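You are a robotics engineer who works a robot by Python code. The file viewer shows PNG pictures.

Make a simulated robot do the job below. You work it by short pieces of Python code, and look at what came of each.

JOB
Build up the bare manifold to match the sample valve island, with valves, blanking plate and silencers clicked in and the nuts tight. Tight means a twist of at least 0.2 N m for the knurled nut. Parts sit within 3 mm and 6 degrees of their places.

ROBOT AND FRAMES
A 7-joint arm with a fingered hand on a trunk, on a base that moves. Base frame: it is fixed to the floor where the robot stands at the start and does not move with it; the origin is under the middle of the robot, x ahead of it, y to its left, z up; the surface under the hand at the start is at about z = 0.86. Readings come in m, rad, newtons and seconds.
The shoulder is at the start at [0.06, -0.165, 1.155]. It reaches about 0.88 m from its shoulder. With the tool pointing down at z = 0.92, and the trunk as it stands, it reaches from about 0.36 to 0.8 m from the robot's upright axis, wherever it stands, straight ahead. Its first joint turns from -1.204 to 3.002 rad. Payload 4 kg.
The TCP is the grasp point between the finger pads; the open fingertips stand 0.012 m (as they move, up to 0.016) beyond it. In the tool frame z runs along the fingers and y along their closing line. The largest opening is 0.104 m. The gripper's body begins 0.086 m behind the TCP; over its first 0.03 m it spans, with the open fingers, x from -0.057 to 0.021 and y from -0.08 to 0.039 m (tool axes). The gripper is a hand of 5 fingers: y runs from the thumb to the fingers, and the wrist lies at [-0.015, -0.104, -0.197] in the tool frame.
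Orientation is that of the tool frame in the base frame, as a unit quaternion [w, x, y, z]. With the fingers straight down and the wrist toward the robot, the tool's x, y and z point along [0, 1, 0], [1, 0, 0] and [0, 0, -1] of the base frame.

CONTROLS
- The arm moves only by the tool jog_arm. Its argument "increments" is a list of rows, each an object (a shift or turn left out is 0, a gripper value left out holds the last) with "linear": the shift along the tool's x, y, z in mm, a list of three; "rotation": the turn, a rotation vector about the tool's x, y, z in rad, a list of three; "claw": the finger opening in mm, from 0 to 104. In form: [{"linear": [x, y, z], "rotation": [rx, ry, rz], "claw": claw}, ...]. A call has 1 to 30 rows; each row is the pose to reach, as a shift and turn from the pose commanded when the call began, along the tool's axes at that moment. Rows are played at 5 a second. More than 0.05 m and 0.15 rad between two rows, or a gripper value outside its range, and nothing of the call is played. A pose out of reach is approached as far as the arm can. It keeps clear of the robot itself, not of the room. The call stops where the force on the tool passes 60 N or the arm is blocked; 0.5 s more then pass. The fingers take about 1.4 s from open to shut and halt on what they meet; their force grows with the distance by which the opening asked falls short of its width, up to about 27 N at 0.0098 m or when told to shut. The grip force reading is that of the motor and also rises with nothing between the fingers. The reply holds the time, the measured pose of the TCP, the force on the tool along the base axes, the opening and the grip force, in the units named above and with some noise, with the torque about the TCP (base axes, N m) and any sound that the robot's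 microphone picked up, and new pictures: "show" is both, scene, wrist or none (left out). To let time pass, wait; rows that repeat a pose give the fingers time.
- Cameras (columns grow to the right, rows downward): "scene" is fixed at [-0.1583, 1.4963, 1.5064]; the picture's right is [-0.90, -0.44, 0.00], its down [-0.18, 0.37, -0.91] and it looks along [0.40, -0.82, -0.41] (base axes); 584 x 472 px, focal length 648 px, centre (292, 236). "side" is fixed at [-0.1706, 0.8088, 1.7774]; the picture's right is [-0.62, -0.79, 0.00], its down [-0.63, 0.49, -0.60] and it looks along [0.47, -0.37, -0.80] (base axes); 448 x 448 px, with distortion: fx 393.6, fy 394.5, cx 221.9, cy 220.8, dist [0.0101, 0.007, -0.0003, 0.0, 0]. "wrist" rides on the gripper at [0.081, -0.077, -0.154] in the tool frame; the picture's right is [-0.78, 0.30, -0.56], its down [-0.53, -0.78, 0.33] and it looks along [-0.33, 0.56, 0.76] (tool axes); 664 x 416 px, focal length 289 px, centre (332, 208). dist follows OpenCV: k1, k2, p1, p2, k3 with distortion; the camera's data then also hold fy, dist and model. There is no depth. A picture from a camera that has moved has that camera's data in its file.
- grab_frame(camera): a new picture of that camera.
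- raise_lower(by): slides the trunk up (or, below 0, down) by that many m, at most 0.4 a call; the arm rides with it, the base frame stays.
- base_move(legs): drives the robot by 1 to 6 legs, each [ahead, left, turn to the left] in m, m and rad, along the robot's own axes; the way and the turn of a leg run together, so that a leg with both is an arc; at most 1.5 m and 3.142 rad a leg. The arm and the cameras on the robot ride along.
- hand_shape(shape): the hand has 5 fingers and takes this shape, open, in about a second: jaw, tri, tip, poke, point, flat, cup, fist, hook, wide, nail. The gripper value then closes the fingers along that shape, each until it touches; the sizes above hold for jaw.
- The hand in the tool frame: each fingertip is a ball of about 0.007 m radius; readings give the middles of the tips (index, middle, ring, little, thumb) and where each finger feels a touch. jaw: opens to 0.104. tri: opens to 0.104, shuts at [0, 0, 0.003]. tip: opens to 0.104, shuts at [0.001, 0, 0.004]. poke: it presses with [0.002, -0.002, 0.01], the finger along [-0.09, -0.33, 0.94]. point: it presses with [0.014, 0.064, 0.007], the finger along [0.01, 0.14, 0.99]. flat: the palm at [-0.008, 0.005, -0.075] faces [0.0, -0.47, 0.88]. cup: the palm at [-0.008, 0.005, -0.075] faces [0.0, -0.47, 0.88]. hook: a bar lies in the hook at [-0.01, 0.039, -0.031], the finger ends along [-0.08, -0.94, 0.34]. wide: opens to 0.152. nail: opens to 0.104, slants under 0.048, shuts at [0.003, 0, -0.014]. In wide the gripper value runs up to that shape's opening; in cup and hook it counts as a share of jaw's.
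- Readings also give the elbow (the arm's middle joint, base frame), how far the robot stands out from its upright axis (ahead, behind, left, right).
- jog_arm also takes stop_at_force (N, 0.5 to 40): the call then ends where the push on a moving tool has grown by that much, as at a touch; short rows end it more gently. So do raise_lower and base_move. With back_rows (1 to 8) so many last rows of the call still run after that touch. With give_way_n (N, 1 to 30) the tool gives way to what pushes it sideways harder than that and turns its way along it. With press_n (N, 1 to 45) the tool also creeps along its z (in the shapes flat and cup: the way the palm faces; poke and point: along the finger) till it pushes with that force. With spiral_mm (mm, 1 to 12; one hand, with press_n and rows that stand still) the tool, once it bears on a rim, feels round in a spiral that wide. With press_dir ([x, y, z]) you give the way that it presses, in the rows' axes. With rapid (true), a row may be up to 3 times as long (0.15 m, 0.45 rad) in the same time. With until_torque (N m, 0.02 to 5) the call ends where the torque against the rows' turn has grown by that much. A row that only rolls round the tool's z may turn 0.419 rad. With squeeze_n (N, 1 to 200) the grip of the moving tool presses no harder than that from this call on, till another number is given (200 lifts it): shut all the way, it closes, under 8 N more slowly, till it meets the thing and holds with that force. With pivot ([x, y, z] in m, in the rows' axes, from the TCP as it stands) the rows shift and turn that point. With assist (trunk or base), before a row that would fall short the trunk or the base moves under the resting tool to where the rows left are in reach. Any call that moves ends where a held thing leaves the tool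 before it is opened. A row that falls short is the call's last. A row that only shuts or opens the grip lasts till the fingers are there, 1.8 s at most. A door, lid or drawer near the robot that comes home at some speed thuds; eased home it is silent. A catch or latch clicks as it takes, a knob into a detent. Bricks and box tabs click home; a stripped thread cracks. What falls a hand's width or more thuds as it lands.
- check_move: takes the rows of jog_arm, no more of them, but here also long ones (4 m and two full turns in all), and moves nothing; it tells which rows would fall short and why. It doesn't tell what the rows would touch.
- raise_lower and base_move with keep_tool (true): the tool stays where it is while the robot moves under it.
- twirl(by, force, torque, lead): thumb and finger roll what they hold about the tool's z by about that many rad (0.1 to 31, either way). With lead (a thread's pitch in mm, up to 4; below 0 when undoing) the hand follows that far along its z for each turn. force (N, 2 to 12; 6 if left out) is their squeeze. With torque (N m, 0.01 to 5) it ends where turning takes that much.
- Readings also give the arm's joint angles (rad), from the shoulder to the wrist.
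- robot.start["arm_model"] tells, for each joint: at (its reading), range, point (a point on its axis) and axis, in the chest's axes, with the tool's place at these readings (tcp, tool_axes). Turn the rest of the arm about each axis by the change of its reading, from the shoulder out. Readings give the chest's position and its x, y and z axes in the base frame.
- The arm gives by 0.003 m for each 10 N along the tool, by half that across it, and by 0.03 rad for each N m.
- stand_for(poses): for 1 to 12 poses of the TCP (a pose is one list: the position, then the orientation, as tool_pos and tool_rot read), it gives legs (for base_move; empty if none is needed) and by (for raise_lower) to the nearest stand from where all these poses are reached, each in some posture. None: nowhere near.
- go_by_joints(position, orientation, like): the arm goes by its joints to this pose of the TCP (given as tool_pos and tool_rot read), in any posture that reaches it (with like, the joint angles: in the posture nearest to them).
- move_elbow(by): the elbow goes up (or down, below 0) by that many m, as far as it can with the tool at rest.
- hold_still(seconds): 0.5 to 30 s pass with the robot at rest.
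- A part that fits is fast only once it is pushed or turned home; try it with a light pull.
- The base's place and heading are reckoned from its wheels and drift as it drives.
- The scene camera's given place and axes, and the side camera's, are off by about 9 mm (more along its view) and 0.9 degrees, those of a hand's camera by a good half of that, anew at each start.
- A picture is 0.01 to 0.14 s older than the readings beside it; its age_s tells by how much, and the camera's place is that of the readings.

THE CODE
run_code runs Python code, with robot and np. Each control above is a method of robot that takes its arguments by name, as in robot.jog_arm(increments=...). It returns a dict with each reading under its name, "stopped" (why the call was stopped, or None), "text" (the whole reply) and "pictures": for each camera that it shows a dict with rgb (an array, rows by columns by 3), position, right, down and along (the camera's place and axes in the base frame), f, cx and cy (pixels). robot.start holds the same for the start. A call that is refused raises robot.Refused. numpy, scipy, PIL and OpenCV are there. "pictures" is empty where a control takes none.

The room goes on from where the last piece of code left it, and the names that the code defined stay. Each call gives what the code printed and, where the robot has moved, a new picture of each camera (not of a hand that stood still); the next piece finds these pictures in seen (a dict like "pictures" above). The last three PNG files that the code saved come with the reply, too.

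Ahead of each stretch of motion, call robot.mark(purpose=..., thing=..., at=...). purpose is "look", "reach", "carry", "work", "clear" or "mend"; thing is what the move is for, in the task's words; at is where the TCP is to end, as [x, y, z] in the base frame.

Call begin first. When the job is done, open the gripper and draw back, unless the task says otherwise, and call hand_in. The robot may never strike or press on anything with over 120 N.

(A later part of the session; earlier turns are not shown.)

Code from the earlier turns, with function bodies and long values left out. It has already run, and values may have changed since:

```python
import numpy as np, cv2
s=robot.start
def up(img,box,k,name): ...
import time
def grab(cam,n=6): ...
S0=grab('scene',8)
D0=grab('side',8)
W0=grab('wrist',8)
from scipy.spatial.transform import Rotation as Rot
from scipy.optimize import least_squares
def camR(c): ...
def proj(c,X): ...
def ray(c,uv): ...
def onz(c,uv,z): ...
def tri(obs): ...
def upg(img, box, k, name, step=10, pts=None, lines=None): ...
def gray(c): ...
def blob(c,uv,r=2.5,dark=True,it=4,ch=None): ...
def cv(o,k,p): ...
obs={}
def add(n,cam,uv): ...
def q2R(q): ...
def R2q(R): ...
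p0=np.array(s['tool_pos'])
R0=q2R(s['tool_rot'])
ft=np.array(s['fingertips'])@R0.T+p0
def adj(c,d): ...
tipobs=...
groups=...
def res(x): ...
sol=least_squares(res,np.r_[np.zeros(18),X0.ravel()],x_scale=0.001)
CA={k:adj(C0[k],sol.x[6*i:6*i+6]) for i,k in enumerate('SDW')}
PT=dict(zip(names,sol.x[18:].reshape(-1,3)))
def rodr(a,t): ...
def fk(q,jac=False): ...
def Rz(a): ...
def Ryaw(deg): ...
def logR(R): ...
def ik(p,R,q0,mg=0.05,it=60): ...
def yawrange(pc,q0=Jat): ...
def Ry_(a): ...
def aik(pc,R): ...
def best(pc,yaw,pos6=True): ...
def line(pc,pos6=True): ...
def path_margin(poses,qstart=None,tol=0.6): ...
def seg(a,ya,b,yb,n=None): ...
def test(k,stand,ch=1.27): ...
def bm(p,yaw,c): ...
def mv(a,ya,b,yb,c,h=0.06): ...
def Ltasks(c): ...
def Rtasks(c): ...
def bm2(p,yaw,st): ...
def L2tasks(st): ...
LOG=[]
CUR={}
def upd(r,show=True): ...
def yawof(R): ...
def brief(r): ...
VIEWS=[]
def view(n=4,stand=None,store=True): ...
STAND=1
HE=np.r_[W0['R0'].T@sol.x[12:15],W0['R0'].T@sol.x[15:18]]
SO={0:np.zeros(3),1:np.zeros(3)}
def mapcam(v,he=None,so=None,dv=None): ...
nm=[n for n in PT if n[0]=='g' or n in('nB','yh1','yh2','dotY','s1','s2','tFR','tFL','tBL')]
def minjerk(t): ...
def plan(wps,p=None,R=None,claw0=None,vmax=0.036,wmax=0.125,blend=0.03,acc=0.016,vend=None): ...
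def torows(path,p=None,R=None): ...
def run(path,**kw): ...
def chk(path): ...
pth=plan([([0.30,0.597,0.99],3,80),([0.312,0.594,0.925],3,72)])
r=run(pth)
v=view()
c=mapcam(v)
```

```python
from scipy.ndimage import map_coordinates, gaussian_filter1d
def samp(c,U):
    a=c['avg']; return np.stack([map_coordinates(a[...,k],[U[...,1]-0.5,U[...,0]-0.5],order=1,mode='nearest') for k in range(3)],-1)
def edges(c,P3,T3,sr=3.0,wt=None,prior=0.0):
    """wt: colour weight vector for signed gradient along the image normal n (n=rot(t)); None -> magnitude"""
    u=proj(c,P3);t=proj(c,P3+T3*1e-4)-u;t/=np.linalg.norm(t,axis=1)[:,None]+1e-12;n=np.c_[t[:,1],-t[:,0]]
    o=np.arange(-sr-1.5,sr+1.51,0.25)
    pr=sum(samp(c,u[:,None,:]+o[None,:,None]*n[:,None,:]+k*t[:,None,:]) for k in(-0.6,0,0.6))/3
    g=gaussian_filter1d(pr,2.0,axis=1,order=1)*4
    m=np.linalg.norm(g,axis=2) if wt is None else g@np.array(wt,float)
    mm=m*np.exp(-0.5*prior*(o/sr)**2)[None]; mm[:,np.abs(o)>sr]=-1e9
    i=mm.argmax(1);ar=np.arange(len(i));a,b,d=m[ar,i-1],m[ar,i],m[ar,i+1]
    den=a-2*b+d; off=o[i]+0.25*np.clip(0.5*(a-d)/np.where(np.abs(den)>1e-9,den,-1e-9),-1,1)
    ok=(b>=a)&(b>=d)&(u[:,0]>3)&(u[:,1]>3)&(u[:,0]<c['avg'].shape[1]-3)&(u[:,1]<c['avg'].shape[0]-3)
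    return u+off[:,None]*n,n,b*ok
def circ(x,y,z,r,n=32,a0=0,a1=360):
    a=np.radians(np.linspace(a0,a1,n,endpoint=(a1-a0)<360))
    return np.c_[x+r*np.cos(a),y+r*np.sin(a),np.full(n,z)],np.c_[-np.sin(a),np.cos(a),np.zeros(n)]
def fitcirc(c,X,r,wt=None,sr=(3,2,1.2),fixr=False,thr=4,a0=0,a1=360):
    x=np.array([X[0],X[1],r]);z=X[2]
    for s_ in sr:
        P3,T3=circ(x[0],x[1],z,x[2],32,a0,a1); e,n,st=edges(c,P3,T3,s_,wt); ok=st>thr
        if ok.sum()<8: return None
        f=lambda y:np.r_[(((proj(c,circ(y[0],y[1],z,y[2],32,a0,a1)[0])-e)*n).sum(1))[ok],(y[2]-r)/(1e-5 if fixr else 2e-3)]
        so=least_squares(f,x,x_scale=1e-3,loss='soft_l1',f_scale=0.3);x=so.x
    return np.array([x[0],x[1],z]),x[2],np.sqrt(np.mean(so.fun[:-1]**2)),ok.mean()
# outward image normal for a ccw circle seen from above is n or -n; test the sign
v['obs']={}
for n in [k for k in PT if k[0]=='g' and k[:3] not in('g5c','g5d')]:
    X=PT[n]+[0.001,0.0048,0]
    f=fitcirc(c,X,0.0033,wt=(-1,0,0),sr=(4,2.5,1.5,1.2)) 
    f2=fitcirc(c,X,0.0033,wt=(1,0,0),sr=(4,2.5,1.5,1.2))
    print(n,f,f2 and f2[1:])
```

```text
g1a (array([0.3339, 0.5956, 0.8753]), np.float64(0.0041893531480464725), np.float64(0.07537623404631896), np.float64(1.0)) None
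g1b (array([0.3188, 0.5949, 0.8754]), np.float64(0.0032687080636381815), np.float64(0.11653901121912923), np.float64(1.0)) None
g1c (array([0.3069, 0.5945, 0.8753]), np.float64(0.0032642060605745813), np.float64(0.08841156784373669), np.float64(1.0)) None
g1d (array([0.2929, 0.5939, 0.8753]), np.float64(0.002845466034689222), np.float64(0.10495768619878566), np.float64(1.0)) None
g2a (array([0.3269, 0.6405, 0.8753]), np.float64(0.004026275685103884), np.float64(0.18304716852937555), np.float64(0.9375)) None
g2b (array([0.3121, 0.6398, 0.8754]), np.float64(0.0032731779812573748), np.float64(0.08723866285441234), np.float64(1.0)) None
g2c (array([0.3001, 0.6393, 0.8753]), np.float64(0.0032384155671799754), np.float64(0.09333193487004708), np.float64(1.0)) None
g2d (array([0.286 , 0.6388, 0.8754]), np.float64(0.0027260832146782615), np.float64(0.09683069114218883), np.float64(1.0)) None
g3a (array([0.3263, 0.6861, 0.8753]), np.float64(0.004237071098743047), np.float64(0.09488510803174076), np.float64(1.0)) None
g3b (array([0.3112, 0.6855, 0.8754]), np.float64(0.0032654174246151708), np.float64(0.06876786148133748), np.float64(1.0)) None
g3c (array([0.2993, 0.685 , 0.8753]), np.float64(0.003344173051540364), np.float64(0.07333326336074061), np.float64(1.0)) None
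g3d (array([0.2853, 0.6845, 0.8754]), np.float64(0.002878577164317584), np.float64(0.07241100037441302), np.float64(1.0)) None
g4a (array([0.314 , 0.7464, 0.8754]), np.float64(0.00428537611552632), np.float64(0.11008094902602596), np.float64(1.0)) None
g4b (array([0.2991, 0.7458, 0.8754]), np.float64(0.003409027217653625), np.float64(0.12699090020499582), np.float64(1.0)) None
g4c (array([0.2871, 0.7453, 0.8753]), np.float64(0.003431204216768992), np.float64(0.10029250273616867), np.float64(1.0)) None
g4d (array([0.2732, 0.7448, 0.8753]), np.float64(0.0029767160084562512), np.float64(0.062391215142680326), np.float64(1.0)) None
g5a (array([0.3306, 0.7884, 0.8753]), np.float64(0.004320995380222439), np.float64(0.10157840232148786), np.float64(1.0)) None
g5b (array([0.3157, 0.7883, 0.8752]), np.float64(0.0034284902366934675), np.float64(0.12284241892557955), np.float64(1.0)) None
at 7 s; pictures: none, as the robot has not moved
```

```python
for n in [k for k in PT if k[0]=='g' and k[:3] not in('g5c','g5d')]:
    f=fitcirc(c,PT[n]+[0.0003,0.0046,0],{'a':0.0043,'b':0.0034,'c':0.0034,'d':0.003}[n[2]],wt=(-1,0,0),sr=(2,1.5,1.2)); v['obs'][n]=proj(c,f[0])[0]
f=fitcirc(c,PT['nB']+[0.0003,0.0046,0],0.0035,wt=(-1,-1,-1)); print(f); v['obs']['nB']=proj(c,f[0])[0]
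f=fitcirc(c,PT['cwA']+[0.0003,0.0046,0],0.0042,wt=(-1,-1,-1),sr=(5,3,1.5)); print(f); v['obs']['cwA']=proj(c,f[0])[0]
v['obs']['tFR']=np.array([319.5,317.5+0]) if False else None; v['obs'].pop('tFR')
FIX={'S':S0,'D':D0}; FD={'S':sol.x[0:6].copy(),'D':sol.x[6:12].copy()}
FOBS={k:{n:o[k] for n,o in obs.items() if k in o and n in PT} for k in 'SD'}
EXTRA=[]  # functions (he,so,PT)->residuals
TIPW=[] # (view, tip index, uv, sigma)
for k,i,uv in tipobs:
    if k=='W': TIPW.append((W0,i,np.array(uv),3.0))
def sig(n,cam):
    if cam=='W': return 0.25 if (n[0] in 'pgh' or n[0]=='n' or n[:2] in('cw','cb')) else 0.6
    return 0.25 if n[0] in 'pgh' else 0.5
def BA(verbose=True):
    global HE,PT,CA
    vs=[v for v in VIEWS if len(v['obs'])>0]; nms=list(PT); ix={n:i for i,n in enumerate(nms)}; sts=sorted(k for k in SO if k!=0)
    for v in vs: v.setdefault('dv',np.zeros(6))
    x0=np.r_[FD['S'],FD['D'],HE,np.ravel([SO[k] for k in sts]),np.ravel([v['dv'] for v in vs]),np.ravel([PT[n] for n in nms])]
    o1=12+len(HE);o2=o1+3*len(sts);o3=o2+6*len(vs)
    pre=[(np.array([ix[n] for n in v['obs']]),np.array(list(v['obs'].values())),np.array([sig(n,'W') for n in v['obs']])) for v in vs]
    pf={k:(np.array([ix[n] for n in FOBS[k]]),np.array(list(FOBS[k].values())),np.array([sig(n,k) for n in FOBS[k]])) for k in 'SD'}
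    gi=[np.array([ix[n] for n in L if n in ix]) for L in groups.values()]
    def f(x):
        r=[];X=x[o3:].reshape(-1,3);he=x[12:o1];so={0:np.zeros(3)};so.update({k:x[o1+3*i:o1+3*i+3] for i,k in enumerate(sts)})
        for i,k in enumerate('SD'):
            d=x[6*i:6*i+6];cc=adj(FIX[k],d);r+=[d[:3]/0.006,d[3:]/0.009]
            I,U,sg=pf[k];r.append(((proj(cc,X[I])-U)/sg[:,None]).ravel())
            for kk,j,uv in tipobs:
                if kk==k: r.append((proj(cc,ft[j])[0]-uv)/1.0)
        r+=[he[:3]/0.0035,he[3:6]/0.006]
        if len(he)>6: r.append(he[6:]/0.005)
        for k in sts: r.append(so[k]/[0.015,0.015,0.015])
        for j,v in enumerate(vs):
            dv=x[o2+6*j:o2+6*j+6];r.append(dv/([0.0003]*3+[0.0007]*3))
            I,U,sg=pre[j];r.append(((proj(mapcam(v,he,so[v['stand']],dv),X[I])-U)/sg[:,None]).ravel())
        for v,i,uv,sg in TIPW:
            r.append((proj(mapcam(v,he,np.zeros(3)),v['tR']@v['tips'][i]+v['tp'])[0]-uv)/sg)
        for I in gi: r.append((X[I,2]-X[I,2].mean())/0.0002)
        for e in EXTRA: r.append(np.atleast_1d(e(he,so,{n:X[i] for n,i in ix.items()})))
        return np.concatenate(r)
    so_=least_squares(f,x0,x_scale=1e-3,loss='soft_l1',f_scale=2.0,max_nfev=25);x=so_.x
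    FD['S']=x[:6];FD['D']=x[6:12];HE=x[12:o1]
    for i,k in enumerate(sts): SO[k]=x[o1+3*i:o1+3*i+3]
    for j,v in enumerate(vs): v['dv']=x[o2+6*j:o2+6*j+6]
    PT=dict(zip(nms,x[o3:].reshape(-1,3)));CA={k:adj(FIX[k],FD[k]) for k in 'SD'}
    if verbose:
        try: sd=np.sqrt(np.diag(np.linalg.inv(so_.jac.T@so_.jac)))
        except Exception: sd=x*0
        print('cost',round(2*so_.cost),'dof',len(so_.fun)-len(x),'HE',HE*1000,'+-',sd[12:o1]*1000);print('SO',{k:np.round(a*1000,1) for k,a in SO.items()})
        print('rms',[round(float(np.sqrt(np.mean((proj(mapcam(v,dv=v['dv']),[PT[n] for n in v['obs']])-np.array(list(v['obs'].values())))**2))),2) for v in vs])
        print('z',{g:round(float(np.mean([PT[n][2] for n in L if n in PT])),4) for g,L in groups.items()})
upg(v['rgb'],(270,170,390,370),6,'a.png',pts=list(proj(c,v['tips']@v['tR'].T+v['tp'])),step=10)
t=time.time();BA();print(time.time()-t)
```

```text
(array([0.3784, 0.6883, 0.8703]), np.float64(0.003993308074390051), np.float64(0.12741914078509686), np.float64(1.0))
(array([0.3084, 0.4609, 0.883 ]), np.float64(0.005159236184099482), np.float64(0.07404571803585266), np.float64(1.0))
cost 47 dof 263 HE [ 5.4075 -0.3507  2.4191  2.6812  0.5366  5.7228] +- [0.9388 1.0019 1.6971 1.4118 1.4969 3.0605]
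SO {0: array([0., 0., 0.]), 1: array([-0.1, -3.7, -1.6])}
rms [0.08, 0.1, 0.03]
z {'man': 0.8934, 'gas': 0.8743, 'nut': 0.8691, 'coil': 0.8819, 'dot': 0.8894, 'st': 0.9222, 'tray': 0.8614, 'sil': 0.9101}
10.083516120910645
at 7 s; pictures: a.png
```

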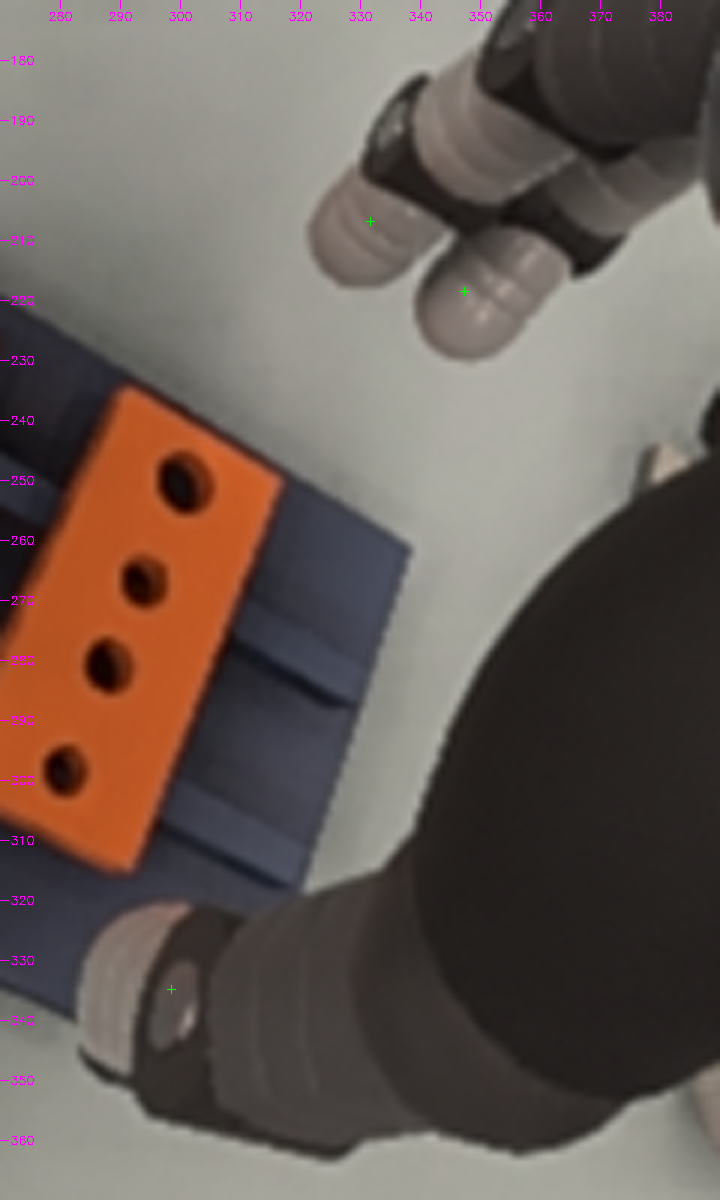

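```python
TIPW+=[(v,0,np.array([330.2,208.8]),1.5),(v,1,np.array([348.2,221.0]),1.5)]
BA()
c=mapcam(v,dv=v['dv'])
def seg3(a,b,n=12,m=0.08):
    a=np.array(a,float);b=np.array(b,float);t=np.linspace(m,1-m,n)[:,None];return a+(b-a)*t,np.tile((b-a)/np.linalg.norm(b-a),(n,1))
def place(P,pose):
    # pose: x,y,z,yaw(rad)[,tilt about own x, tilt about own y]
    R=Rz(pose[3])
    if len(pose)>4: R=R@Rot.from_rotvec([pose[4],pose[5],0]).as_matrix()
    return P@R.T+pose[:3],R
def fitmodel(cs,model,par,free,srs=(3,2,1.2),thr=4,prior=None,verbose=False):
    """model(par,c)->list of (P3,T3,wt) in the camera's frame of reference; par dict; free list of names"""
    par=dict(par);x=np.array([par[k] for k in free],float);x00=x.copy()
    if not isinstance(cs,list): cs=[cs]
    for sr in srs:
        M=[]
        for c in cs:
            m=[]
            for P3,T3,wt in model(par,c):
                e,n,st=edges(c,P3,T3,sr,wt);ok=st>thr
                if 'mask' in c:
                    ij=np.clip(e.astype(int),0,[c['mask'].shape[1]-1,c['mask'].shape[0]-1]);ok&=~c['mask'][ij[:,1],ij[:,0]]
                m.append((e,n,ok))
            M.append(m)
        def f(y):
            p=dict(par);p.update(zip(free,y));r=[]
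            for c,m in zip(cs,M):
                for (P3,T3,wt),(e,n,ok) in zip(model(p,c),m): r.append((((proj(c,P3)-e)*n).sum(1))[ok])
            if prior: r.append([(p[k]-a)/b*0.3 for k,(a,b) in prior.items()])
            return np.concatenate(r)
        so=least_squares(f,x,x_scale=1e-3,loss='cauchy',f_scale=0.4);x=so.x;par.update(zip(free,x))
    try: sd=np.sqrt(np.diag(np.linalg.inv(so.jac.T@so.jac)))*0.3
    except Exception: sd=x*np.nan
    par['_rms']=float(np.median(np.abs(so.fun))*1.48);par['_n']=len(so.fun);par['_sd']=dict(zip(free,sd));par['_pts']=[np.concatenate([e[ok] for e,n,ok in m]) for m in M]
    return par
def pp(par,keys=None):
    print({k:(round(float(np.degrees(a)),2) if k in('yaw','rx','ry') else round(float(a)*1000,2)) for k,a in par.items() if not k.startswith('_') and (keys is None or k in keys) and np.isscalar(a)},'rms %.2f n %d'%(par.get('_rms',0),par.get('_n',0)),{k:round(float(np.degrees(a) if k in('yaw','rx','ry') else a*1000),2) for k,a in par.get('_sd',{}).items()})
def pose_of(p): return np.array([p['x'],p['y'],p['z'],p['yaw'],p.get('rx',0),p.get('ry',0)])
def xf(L,p):
    out=[]
    for P3,T3,wt in L:
        P,R=place(P3,pose_of(p));out.append((P,T3@R.T,wt))
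    return out
OR=(1,-0.5,-0.5); ORn=(-1,0.5,0.5)
def gasket(p,c):
    # origin: middle of the top face's two ports, x toward the big hole
    L=[circ(p['a'],0,0,p['ra'],24)+(ORn,),circ(0.006,0,0,p['rb'],20)+(ORn,),circ(-0.006,0,0,p['rb'],20)+(ORn,),circ(p['d'],0,0,p['rd'],20)+(ORn,)]
    if p.get('_outline',True):
        x1,x0,w,t=p['x1'],p['x0'],p['w'],p['t']
        _,R=place(np.zeros((1,3)),pose_of(p)); cl=R.T@(c['position']-pose_of(p)[:3]) if '_cl' not in p else p['_cl']
        for a,b,nr in (((x1,-w),(x1,w),(1,0)),((x1,w),(x0,w),(0,1)),((x0,w),(x0,-w),(-1,0)),((x0,-w),(x1,-w),(0,-1))):
            vis=(cl[:2]-a)@np.array(nr)>0; z=-t if vis else 0
            L.append(seg3(a+(z,),b+(z,),14)+(OR,))
    return xf(L,p)
def show(c,model,par,name,box=None,k=None,extra=None,pts=False):
    Ls=[proj(c,P) for P,T,w in model(par,c)]+([] if extra is None else [proj(c,P) for P in extra]);A=np.concatenate(Ls)
    if box is None: box=(A[:,0].min()-25,A[:,1].min()-25,A[:,0].max()+25,A[:,1].max()+25)
    k=k or int(max(2,min(10,900/max(box[2]-box[0],box[3]-box[1]))))
    return upg(c['rgb'],box,k,name,lines=Ls,pts=par['_pts'][0] if pts else None,step=20)
GP=dict(a=0.021,d=-0.02,ra=0.0043,rb=0.0034,rd=0.003,x1=0.029,x0=-0.027,w=0.013,t=0.004)
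def ginit(i):
    m=(PT['g%db'%i]+PT['g%dc'%i])/2;d=PT['g%da'%i]-PT['g%dd'%i];return dict(GP,x=m[0],y=m[1],z=m[2],yaw=np.arctan2(d[1],d[0]))
for i in (1,2,3,4):
    g=fitmodel(c,gasket,ginit(i),['x','y','yaw','a','d','ra','rb','rd','x1','x0','w','t']);pp(g)
    if i in(1,3): show(c,gasket,g,'a.png' if i==1 else 'b.png')
```

```text
cost 51 dof 267 HE [ 5.3426 -1.3501  1.9872  2.5573  0.3368  5.1956] +- [0.6966 0.714  1.6048 1.4108 1.4911 3.0189]
SO {0: array([0., 0., 0.]), 1: array([-0.4, -3.8, -1.8])}
rms [0.08, 0.1, 0.03]
z {'man': 0.8941, 'gas': 0.8749, 'nut': 0.8697, 'coil': 0.8826, 'dot': 0.8901, 'st': 0.9229, 'tray': 0.862, 'sil': 0.9108}
{'a': 21.09, 'd': -20.03, 'ra': 3.76, 'rb': 2.89, 'rd': 2.52, 'x1': 29.47, 'x0': -27.39, 'w': 13.32, 't': 2.4, 'x': 313.97, 'y': 591.21, 'z': 874.91, 'yaw': 2.27} rms 0.10 n 135 {'x': 0.07, 'y': 0.05, 'yaw': 0.13, 'a': 0.14, 'd': 0.11, 'ra': 0.09, 'rb': 0.05, 'rd': 0.05, 'x1': 0.11, 'x0': 0.15, 'w': 0.08, 't': 0.48}
{'a': 20.64, 'd': -20.08, 'ra': 3.47, 'rb': 2.91, 'rd': 2.46, 'x1': 29.44, 'x0': -28.04, 'w': 13.41, 't': -0.81, 'x': 307.28, 'y': 636.17, 'z': 874.91, 'yaw': 2.21} rms 0.11 n 137 {'x': 0.06, 'y': 0.04, 'yaw': 0.11, 'a': 0.11, 'd': 0.09, 'ra': 0.07, 'rb': 0.04, 'rd': 0.05, 'x1': 0.09, 'x0': 0.31, 'w': 0.07, 't': 1.4}
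{'a': 21.12, 'd': -20.06, 'ra': 3.97, 'rb': 3.05, 'rd': 2.59, 'x1': 29.43, 'x0': -25.07, 'w': 13.16, 't': 11.0, 'x': 306.52, 'y': 681.86, 'z': 874.94, 'yaw': 2.25} rms 0.09 n 140 {'x': 0.05, 'y': 0.03, 'yaw': 0.09, 'a': 0.09, 'd': 0.08, 'ra': 0.05, 'rb': 0.03, 'rd': 0.04, 'x1': 0.08, 'x0': 2.0, 'w': 0.06, 't': 9.12}
{'a': 21.06, 'd': -20.01, 'ra': 4.14, 'rb': 3.28, 'rd': 2.85, 'x1': 29.24, 'x0': -27.17, 'w': 12.98, 't': 1.96, 'x': 294.52, 'y': 742.41, 'z': 874.9, 'yaw': 2.26} rms 0.12 n 137 {'x': 0.05, 'y': 0.03, 'yaw': 0.08, 'a': 0.08, 'd': 0.07, 'ra': 0.04, 'rb': 0.03, 'rd': 0.04, 'x1': 0.07, 'x0': 0.08, 'w': 0.05, 't': 0.31}
at 7 s; pictures: a.png, b.png
```

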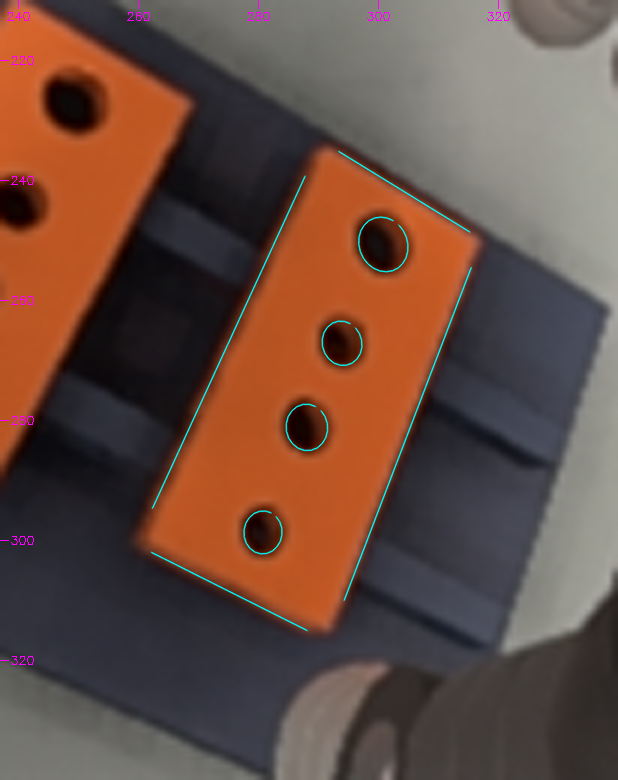

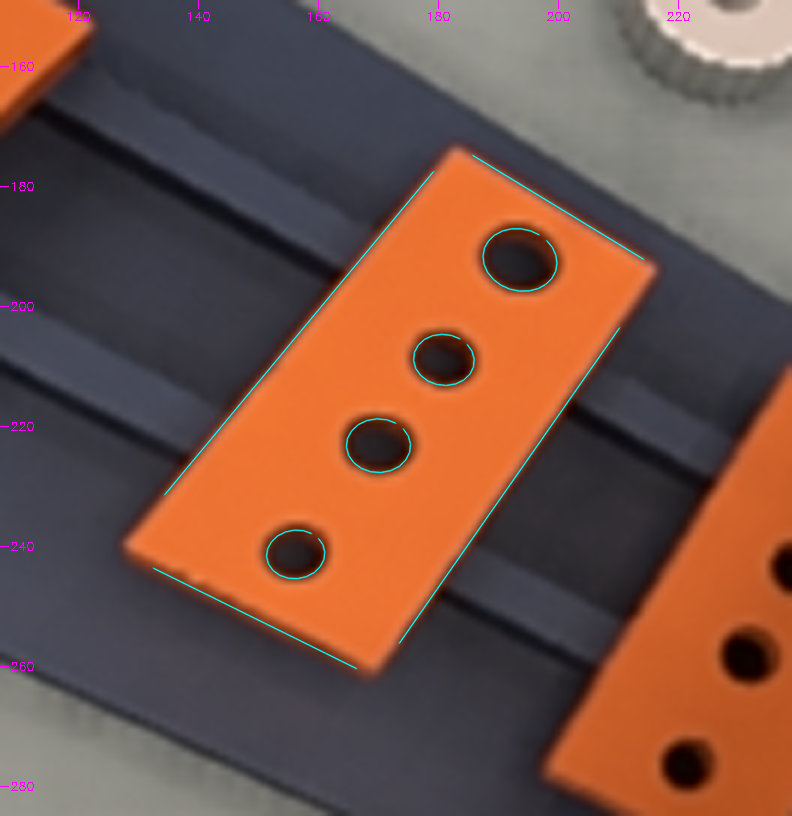

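```python
def toodo(p,st=None):
    so=SO[STAND if st is None else st];c0=np.array([0.4,0.3,0]);return Rz(so[2]).T@(np.array(p,float)-c0-[so[0],so[1],0])+c0
def tomap(p,st=None):
    so=SO[STAND if st is None else st];c0=np.array([0.4,0.3,0]);return Rz(so[2])@(np.array(p,float)-c0)+c0+[so[0],so[1],0]
def yodo(y): return y-np.degrees(SO[STAND][2])
def hold(claw,n=1):
    return [{'linear':[0,0,0],'claw':claw}]*n
def grip(claw=0,sq=8,n=1,**kw):
    r=upd(robot.jog_arm(increments=hold(claw,n),squeeze_n=sq,**kw));CUR['claw']=claw
    print('   tips',r['fingertips'],{k:r[k] for k in r if 'touch' in k}); return r
GP.update(a=0.021,d=-0.020,ra=0.0043,rb=0.0034,rd=0.003,x1=0.029,x0=-0.027,w=0.013,t=0.004)
g=ginit(1);gc=np.array([g['x'],g['y'],g['z']])+Rz(g['yaw'])@[0.001,0,0]
tgt=toodo(gc)+[0.0004,0,-0.0015+0.0037];ty=yodo(2.27);print(tgt,ty)
r=run(plan([(tgt+[0,0,0.015],ty,68),(tgt,ty,68)],vmax=0.02,acc=0.01))
print(r['fingertips'])
```

```text
[0.3154 0.5948 0.8771] 2.373162095079035
t9.0 p [0.3162 0.5948 0.8781] yaw 2.8 tilt [ 0.   -0.16] F [0.2, -0.4, -0.1] T [0.02, 0.0, 0.0] w 0.068 g 0.1 q [ 1.66  0.46 -1.91  2.02 -2.3   1.29 -1.44]  {"joints allow a turn about the tool's z of": [5.061, -1.047]}
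   err mm [ 0.8 -0.   1. ]
[[0.0077, 0.0407, 0.0036], [-0.0083, 0.0403, 0.0037], [-0.0252, -0.0072, -0.0554], [-0.0372, -0.0095, -0.062], [0.0, -0.0414, 0.0033]]
at 9 s; pictures: scene, wrist, side
```

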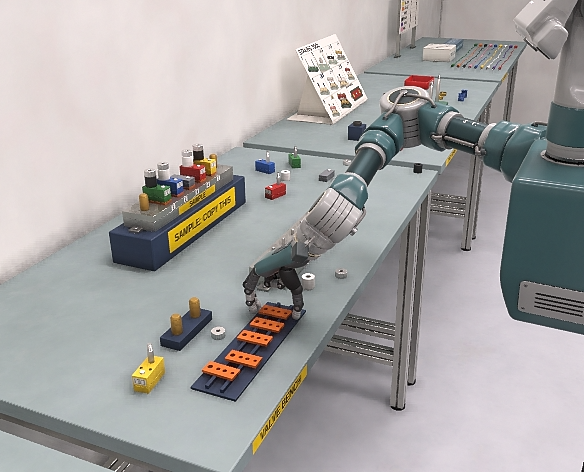

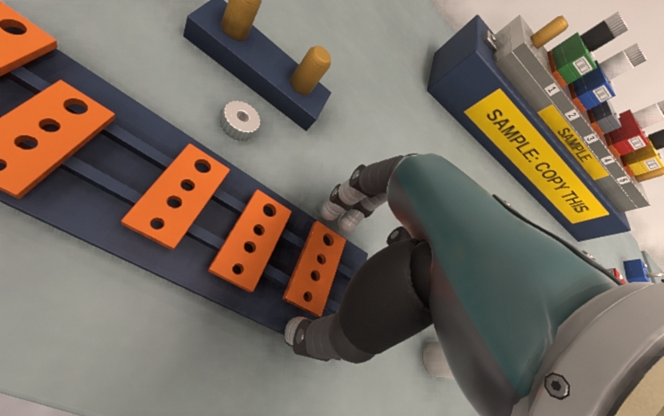

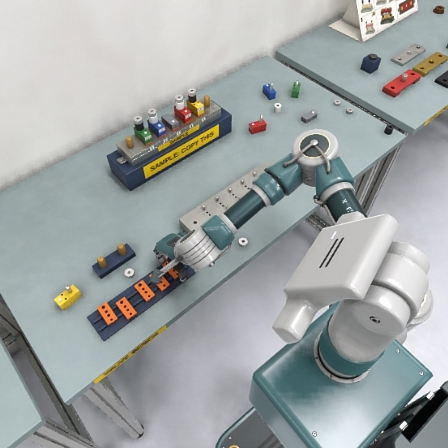

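```python
RED=(-1,0,0)
def addg(v,ids,c=None):
    c=c or mapcam(v)
    for n in [k for k in PT if k[0]=='g' and k[1] in ids and len(k)==3]:
        uv=proj(c,PT[n])[0]
        if not(12<uv[0]<650 and 12<uv[1]<404): continue
        f=fitcirc(c,PT[n],{'a':0.0043,'b':0.0034,'c':0.0034,'d':0.003}[n[2]],wt=RED,sr=(3,1.5,1.2))
        if f and f[2]<0.2 and f[3]>0.85: v['obs'][n]=proj(c,f[0])[0]
def addhole(v,n,r,wt=(-1,-1,-1),c=None,sr=(3,1.5,1.2)):
    c=c or mapcam(v); f=fitcirc(c,PT[n],r,wt=wt,sr=sr)
    if f and f[2]<0.25 and f[3]>0.8: v['obs'][n]=proj(c,f[0])[0]; return f
    print('no',n,f)
v=view();addg(v,'12345');addhole(v,'nB',0.004);print(len(v['obs']),v['tR'].T@(v['p0']-v['tp']))
r=grip(0,8)
v2=view(store=False);print(v2['tR'].T@(v2['p0']-v2['tp']))
upg(v2['rgb'],(240,170,400,370),5,'a.png',step=20)
BA()
```

```text
16 [ 0.0803 -0.0789 -0.1547]
t11.2 p [0.3158 0.5952 0.8783] yaw 2.8 tilt [ 0.   -0.16] F [0.4, -0.5, -0.7] T [-0.02, 0.0, 0.01] w 0.0505 g 8.1 q [ 1.66  0.46 -1.91  2.02 -2.3   1.29 -1.44]  {'mean force': [-0.21, 0.02, -0.04], 'touch': [[0.009, 0.0266, 0.0045], [-0.0076, 0.0268, 0.0048], None, None, [0.0004, -0.029, 0.0027]], "joints allow a turn about the tool's z of": [5.061, -1.047]}
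   tips [[0.0086, 0.0315, 0.0043], [-0.008, 0.0317, 0.003], [-0.0247, -0.0066, -0.0636], [-0.0367, -0.0059, -0.0694], [0.0002, -0.0344, 0.0034]] {'touch': [[0.009, 0.0266, 0.0045], [-0.0076, 0.0268, 0.0048], None, None, [0.0004, -0.029, 0.0027]]}
[ 0.0803 -0.0788 -0.1547]
cost 58 dof 299 HE [ 5.4382 -1.4432  1.9346  2.2485 -0.3419  5.2209] +- [0.6827 0.6978 1.6035 1.2835 1.3622 2.941 ]
SO {0: array([0., 0., 0.]), 1: array([-0.1, -4.7, -1.8])}
rms [0.09, 0.1, 0.04, 0.04]
z {'man': 0.8948, 'gas': 0.8757, 'nut': 0.8706, 'coil': 0.8833, 'dot': 0.8909, 'st': 0.9236, 'tray': 0.8628, 'sil': 0.9115}
at 11 s; pictures: scene, wrist, side, a.png
```

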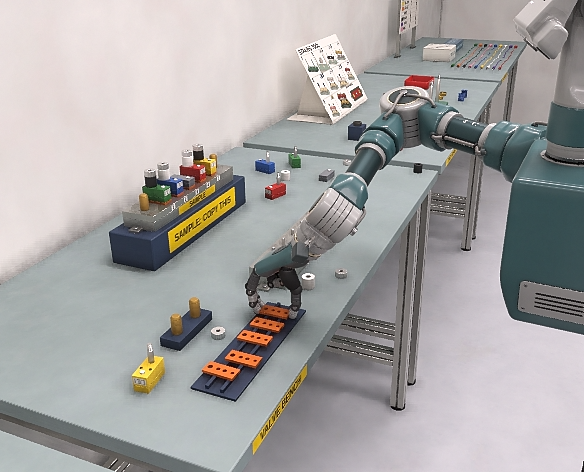

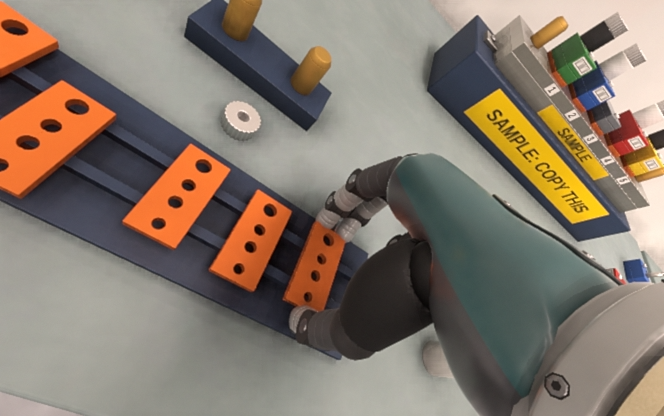

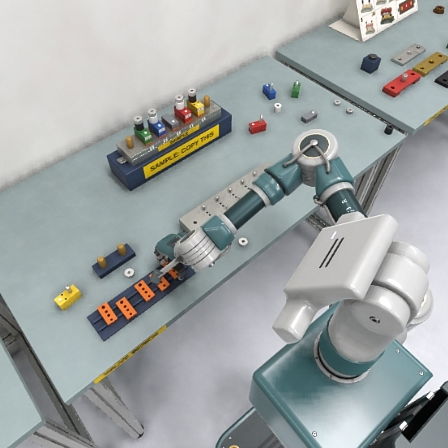

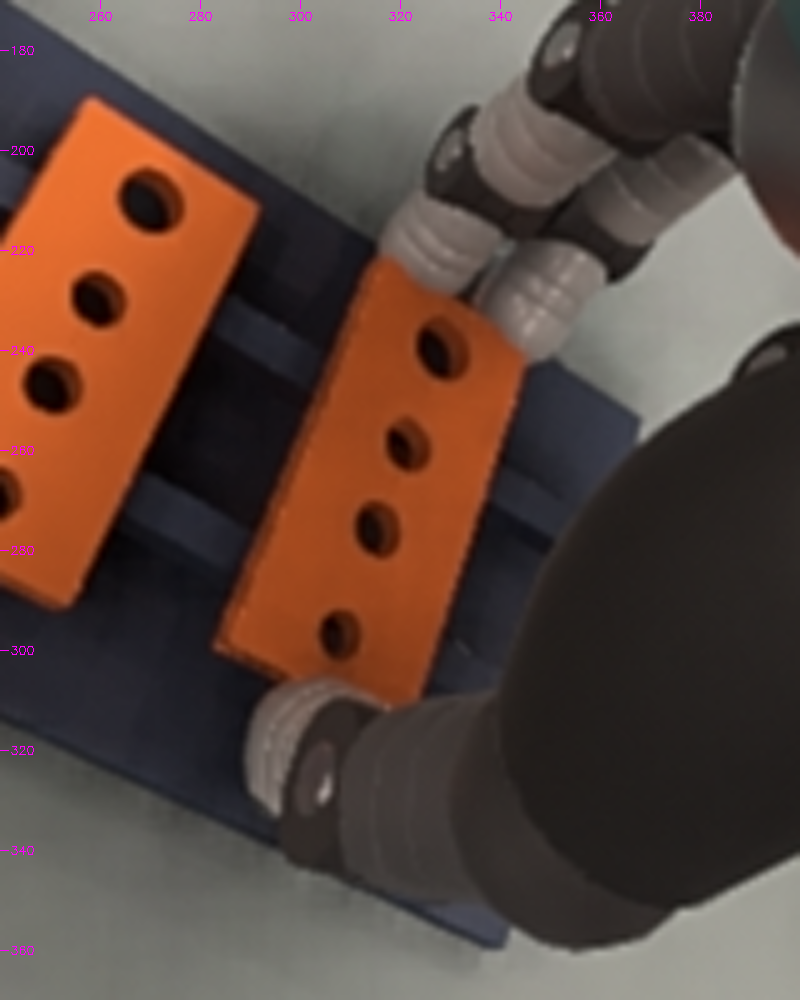

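```python
for w in VIEWS+[v2]:
    print(w['tR'].T@(w['p0']-w['tp']), np.degrees(logR((VIEWS[0]['tR'].T@VIEWS[0]['R0'])@(w['tR'].T@w['R0']).T)), w.get('dv',np.zeros(6))*1000, w['p0'], w['tp'])
print(seen['wrist']['position'],seen['wrist']['right'],seen['wrist']['down'],seen['wrist']['along'])
print(r['text'])
for L in LOG:
    p,R,_=fk(np.array(L['joint angles'])); A=np.array(L['chest axes']).T
    print(L['tool_rot'],np.round((A@p+L['chest position']-L['tool_pos'])*1000,1),np.round(np.degrees(logR(A@R@q2R(L['tool_rot']).T)),2))
```

```text
[ 0.0819 -0.0766 -0.1543] [0. 0. 0.] [-0.0543 -0.0337 -0.0119 -0.0306  0.0707 -0.0616] [0.2762 0.2294 1.3559] [0.3527 0.1478 1.2014]
[ 0.0814 -0.0772 -0.1545] [-0.0505 -0.0649  0.0832] [ 0.0832 -0.0429  0.007  -0.045  -0.1923 -0.097 ] [0.0879 0.7993 1.3555] [0.1644 0.7177 1.2008]
[ 0.0816 -0.0768 -0.1537] [-0.0406  0.0535 -0.0398] [-0.3797  0.3197  0.2617  0.2844  0.0684  0.1819] [0.2307 0.671  1.0777] [0.3114 0.5942 0.9236]
[ 0.0803 -0.0789 -0.1547] [ 0.1582 -0.0749  0.0276] [ 0.2598 -0.2634 -0.2739 -0.1392  0.0399 -0.0603] [0.2335 0.6717 1.0326] [0.3162 0.5948 0.8781]
[ 0.0803 -0.0788 -0.1547] [ 0.1688 -0.0657  0.0372] [0. 0. 0. 0. 0. 0.] [0.2332 0.6721 1.0328] [0.3158 0.5952 0.8783]
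[0.2332 0.6721 1.0328] [ 0.3313 -0.7596  0.5596] [-0.7489 -0.5725 -0.3338] [ 0.5739 -0.3085 -0.7586]
time: 11.2
tool_pos: [0.3158, 0.5952, 0.8783]
tool_rot: [0.001, 0.69, 0.724, -0.001]
force: [0.4, -0.5, -0.7]
mean force: [-0.21, 0.02, -0.04]
ft_torque: [-0.02, 0.0, 0.01]
width: 0.0505
grasp_force: 8.1
shape: tri
fingertips: [[0.0086, 0.0315, 0.0043], [-0.008, 0.0317, 0.003], [-0.0247, -0.0066, -0.0636], [-0.0367, -0.0059, -0.0694], [0.0002, -0.0344, 0.0034]]
touch: [[0.009, 0.0266, 0.0045], [-0.0076, 0.0268, 0.0048], -, -, [0.0004, -0.029, 0.0027]]
joint angles: [1.665, 0.456, -1.911, 2.019, -2.304, 1.293, -1.435]
elbow: [0.1819, 0.2719, 1.1746]
joints allow a turn about the tool's z of: [5.061, -1.047]
trunk travel left (down, up): [-0.65, 0.26]
robot x, y, heading: [-0.1881, 0.5717, -0.002]
stands out: [0.571, 0.24, 0.24, 0.369]
chest position: [-0.1856, 0.5696, 1.1511]
chest axes: [[1.0, -0.0056, -0.0027], [0.0056, 1.0, 0.0016], [0.0027, -0.0016, 1.0]]
[-0.001, 0.707, 0.708, 0.0] [-3.2  0.3  1.1] [ 0.01 -0.18 -0.15]
[-0.002, 0.709, 0.705, 0.0] [-1.5  0.6  1.3] [ 0.06 -0.15 -0.01]
[-0.001, 0.709, 0.705, 0.0] [-2.8  1.2  0.9] [-0.05 -0.11  0.02]
[-0.002, 0.689, 0.724, 0.002] [-0.3  0.6  1.6] [-0.09 -0.13 -0.1 ]
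[0.001, 0.69, 0.724, -0.001] [-2.5 -0.9  1.4] [ 0.02 -0.23 -0.11]
[0.001, 0.69, 0.724, -0.001] [-2.4 -1.1  1.2] [ 0.01 -0.24 -0.13]
at 11 s; pictures: none, as the robot has not moved
```

```python
def manframe():
    M=np.array([(PT['p%db'%i]+PT['p%df'%i])/2 for i in range(1,6)]);c0=M.mean(0);d=np.polyfit(np.arange(5),M[:,:2],1)[0]
    return c0,np.arctan2(d[0],-d[1]),np.linalg.norm(d)
MC,MY,pit=manframe();print(MC,np.degrees(MY),pit)
def stn(i): return MC+Rz(MY)@[0,(3-i)*0.05,0]
GF=['x','y','yaw']
GP['_outline']=False
def gasket(p,c):
    L=[circ(p['a'],0,0,p['ra'],24)+(RED,),circ(0.006,0,0,p['rb'],20)+(RED,),circ(-0.006,0,0,p['rb'],20)+(RED,),circ(p['d'],0,0,p['rd'],20)+(RED,)]
    return xf(L,p)
c=mapcam(v2); g=fitmodel(c,gasket,ginit(1),GF+['ra','rb','rd']);pp(g)
print('in tool',CUR['R'].T@(toodo([g['x'],g['y'],g['z']])-CUR['p']))
def incam(c,p):
    _,R=place(np.zeros((1,3)),pose_of(p)); return c['R'].T@(pose_of(p)[:3]-c['position']),c['R'].T@R
def fromcam(c,h,par):
    X=c['position']+c['R']@h[0];R=c['R']@h[1];yaw=np.arctan2(R[1,0],R[0,0]);t=logR(Rz(yaw).T@R)
    return dict(par,x=X[0],y=X[1],z=X[2],yaw=yaw,rx=t[0],ry=t[1])
HELD=incam(c,g);G1=g
T=toodo(stn(5));T[2]=0.928
robot.mark(purpose='carry',thing='gasket',at=[float(T[0]),float(T[1]),0.905])
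a=CUR['p'];ty=yodo(np.degrees(MY))
r=run(plan([(a+[0,0,0.062],ty),(T+[-0.005,0.03,0.014],ty),(T+[0.001,0,0],ty)]))
v=view();c=mapcam(v)
upg(v['rgb'],(0,0,664,416),2,'a.png',pts=list(proj(c,[PT[n] for n in groups['man']])),step=50)
upg(v['rgb'],(170,150,390,350),6,'b.png',step=20)
```

```text
[0.3923 0.3138 0.8948] 2.3245651771987457 0.05010351690107115
{'a': 21.0, 'd': -20.0, 'ra': 4.3, 'rb': 3.4, 'rd': 2.87, 'x1': 29.0, 'x0': -27.0, 'w': 13.0, 't': 4.0, 'x': 313.56, 'y': 591.06, 'z': 875.71, 'yaw': 2.38} rms 0.20 n 84 {'x': 0.04, 'y': 0.04, 'yaw': 0.15, 'ra': 0.06, 'rb': 0.04, 'rd': 0.06}
in tool [ 0.0005 -0.0027  0.0026]
t14.6 p [0.3971 0.2168 0.9289] yaw 2.3 tilt [0.16 0.  ] F [-0.6, -1.0, -0.8] T [0.0, 0.02, -0.01] w 0.0503 g 7.9 q [ 1.78  1.24 -1.92  1.69 -1.83  0.83 -2.62]  {'touch': [[0.0092, 0.0269, 0.0039], [-0.0087, 0.0275, 0.0042], None, None, [-0.0011, -0.0292, 0.0032]], "joints allow a turn about the tool's z of": [3.142, -0.175]}
   err mm [-0.5 -1.8  0.9]
at 15 s; pictures: scene, wrist, side, a.png, b.png
```

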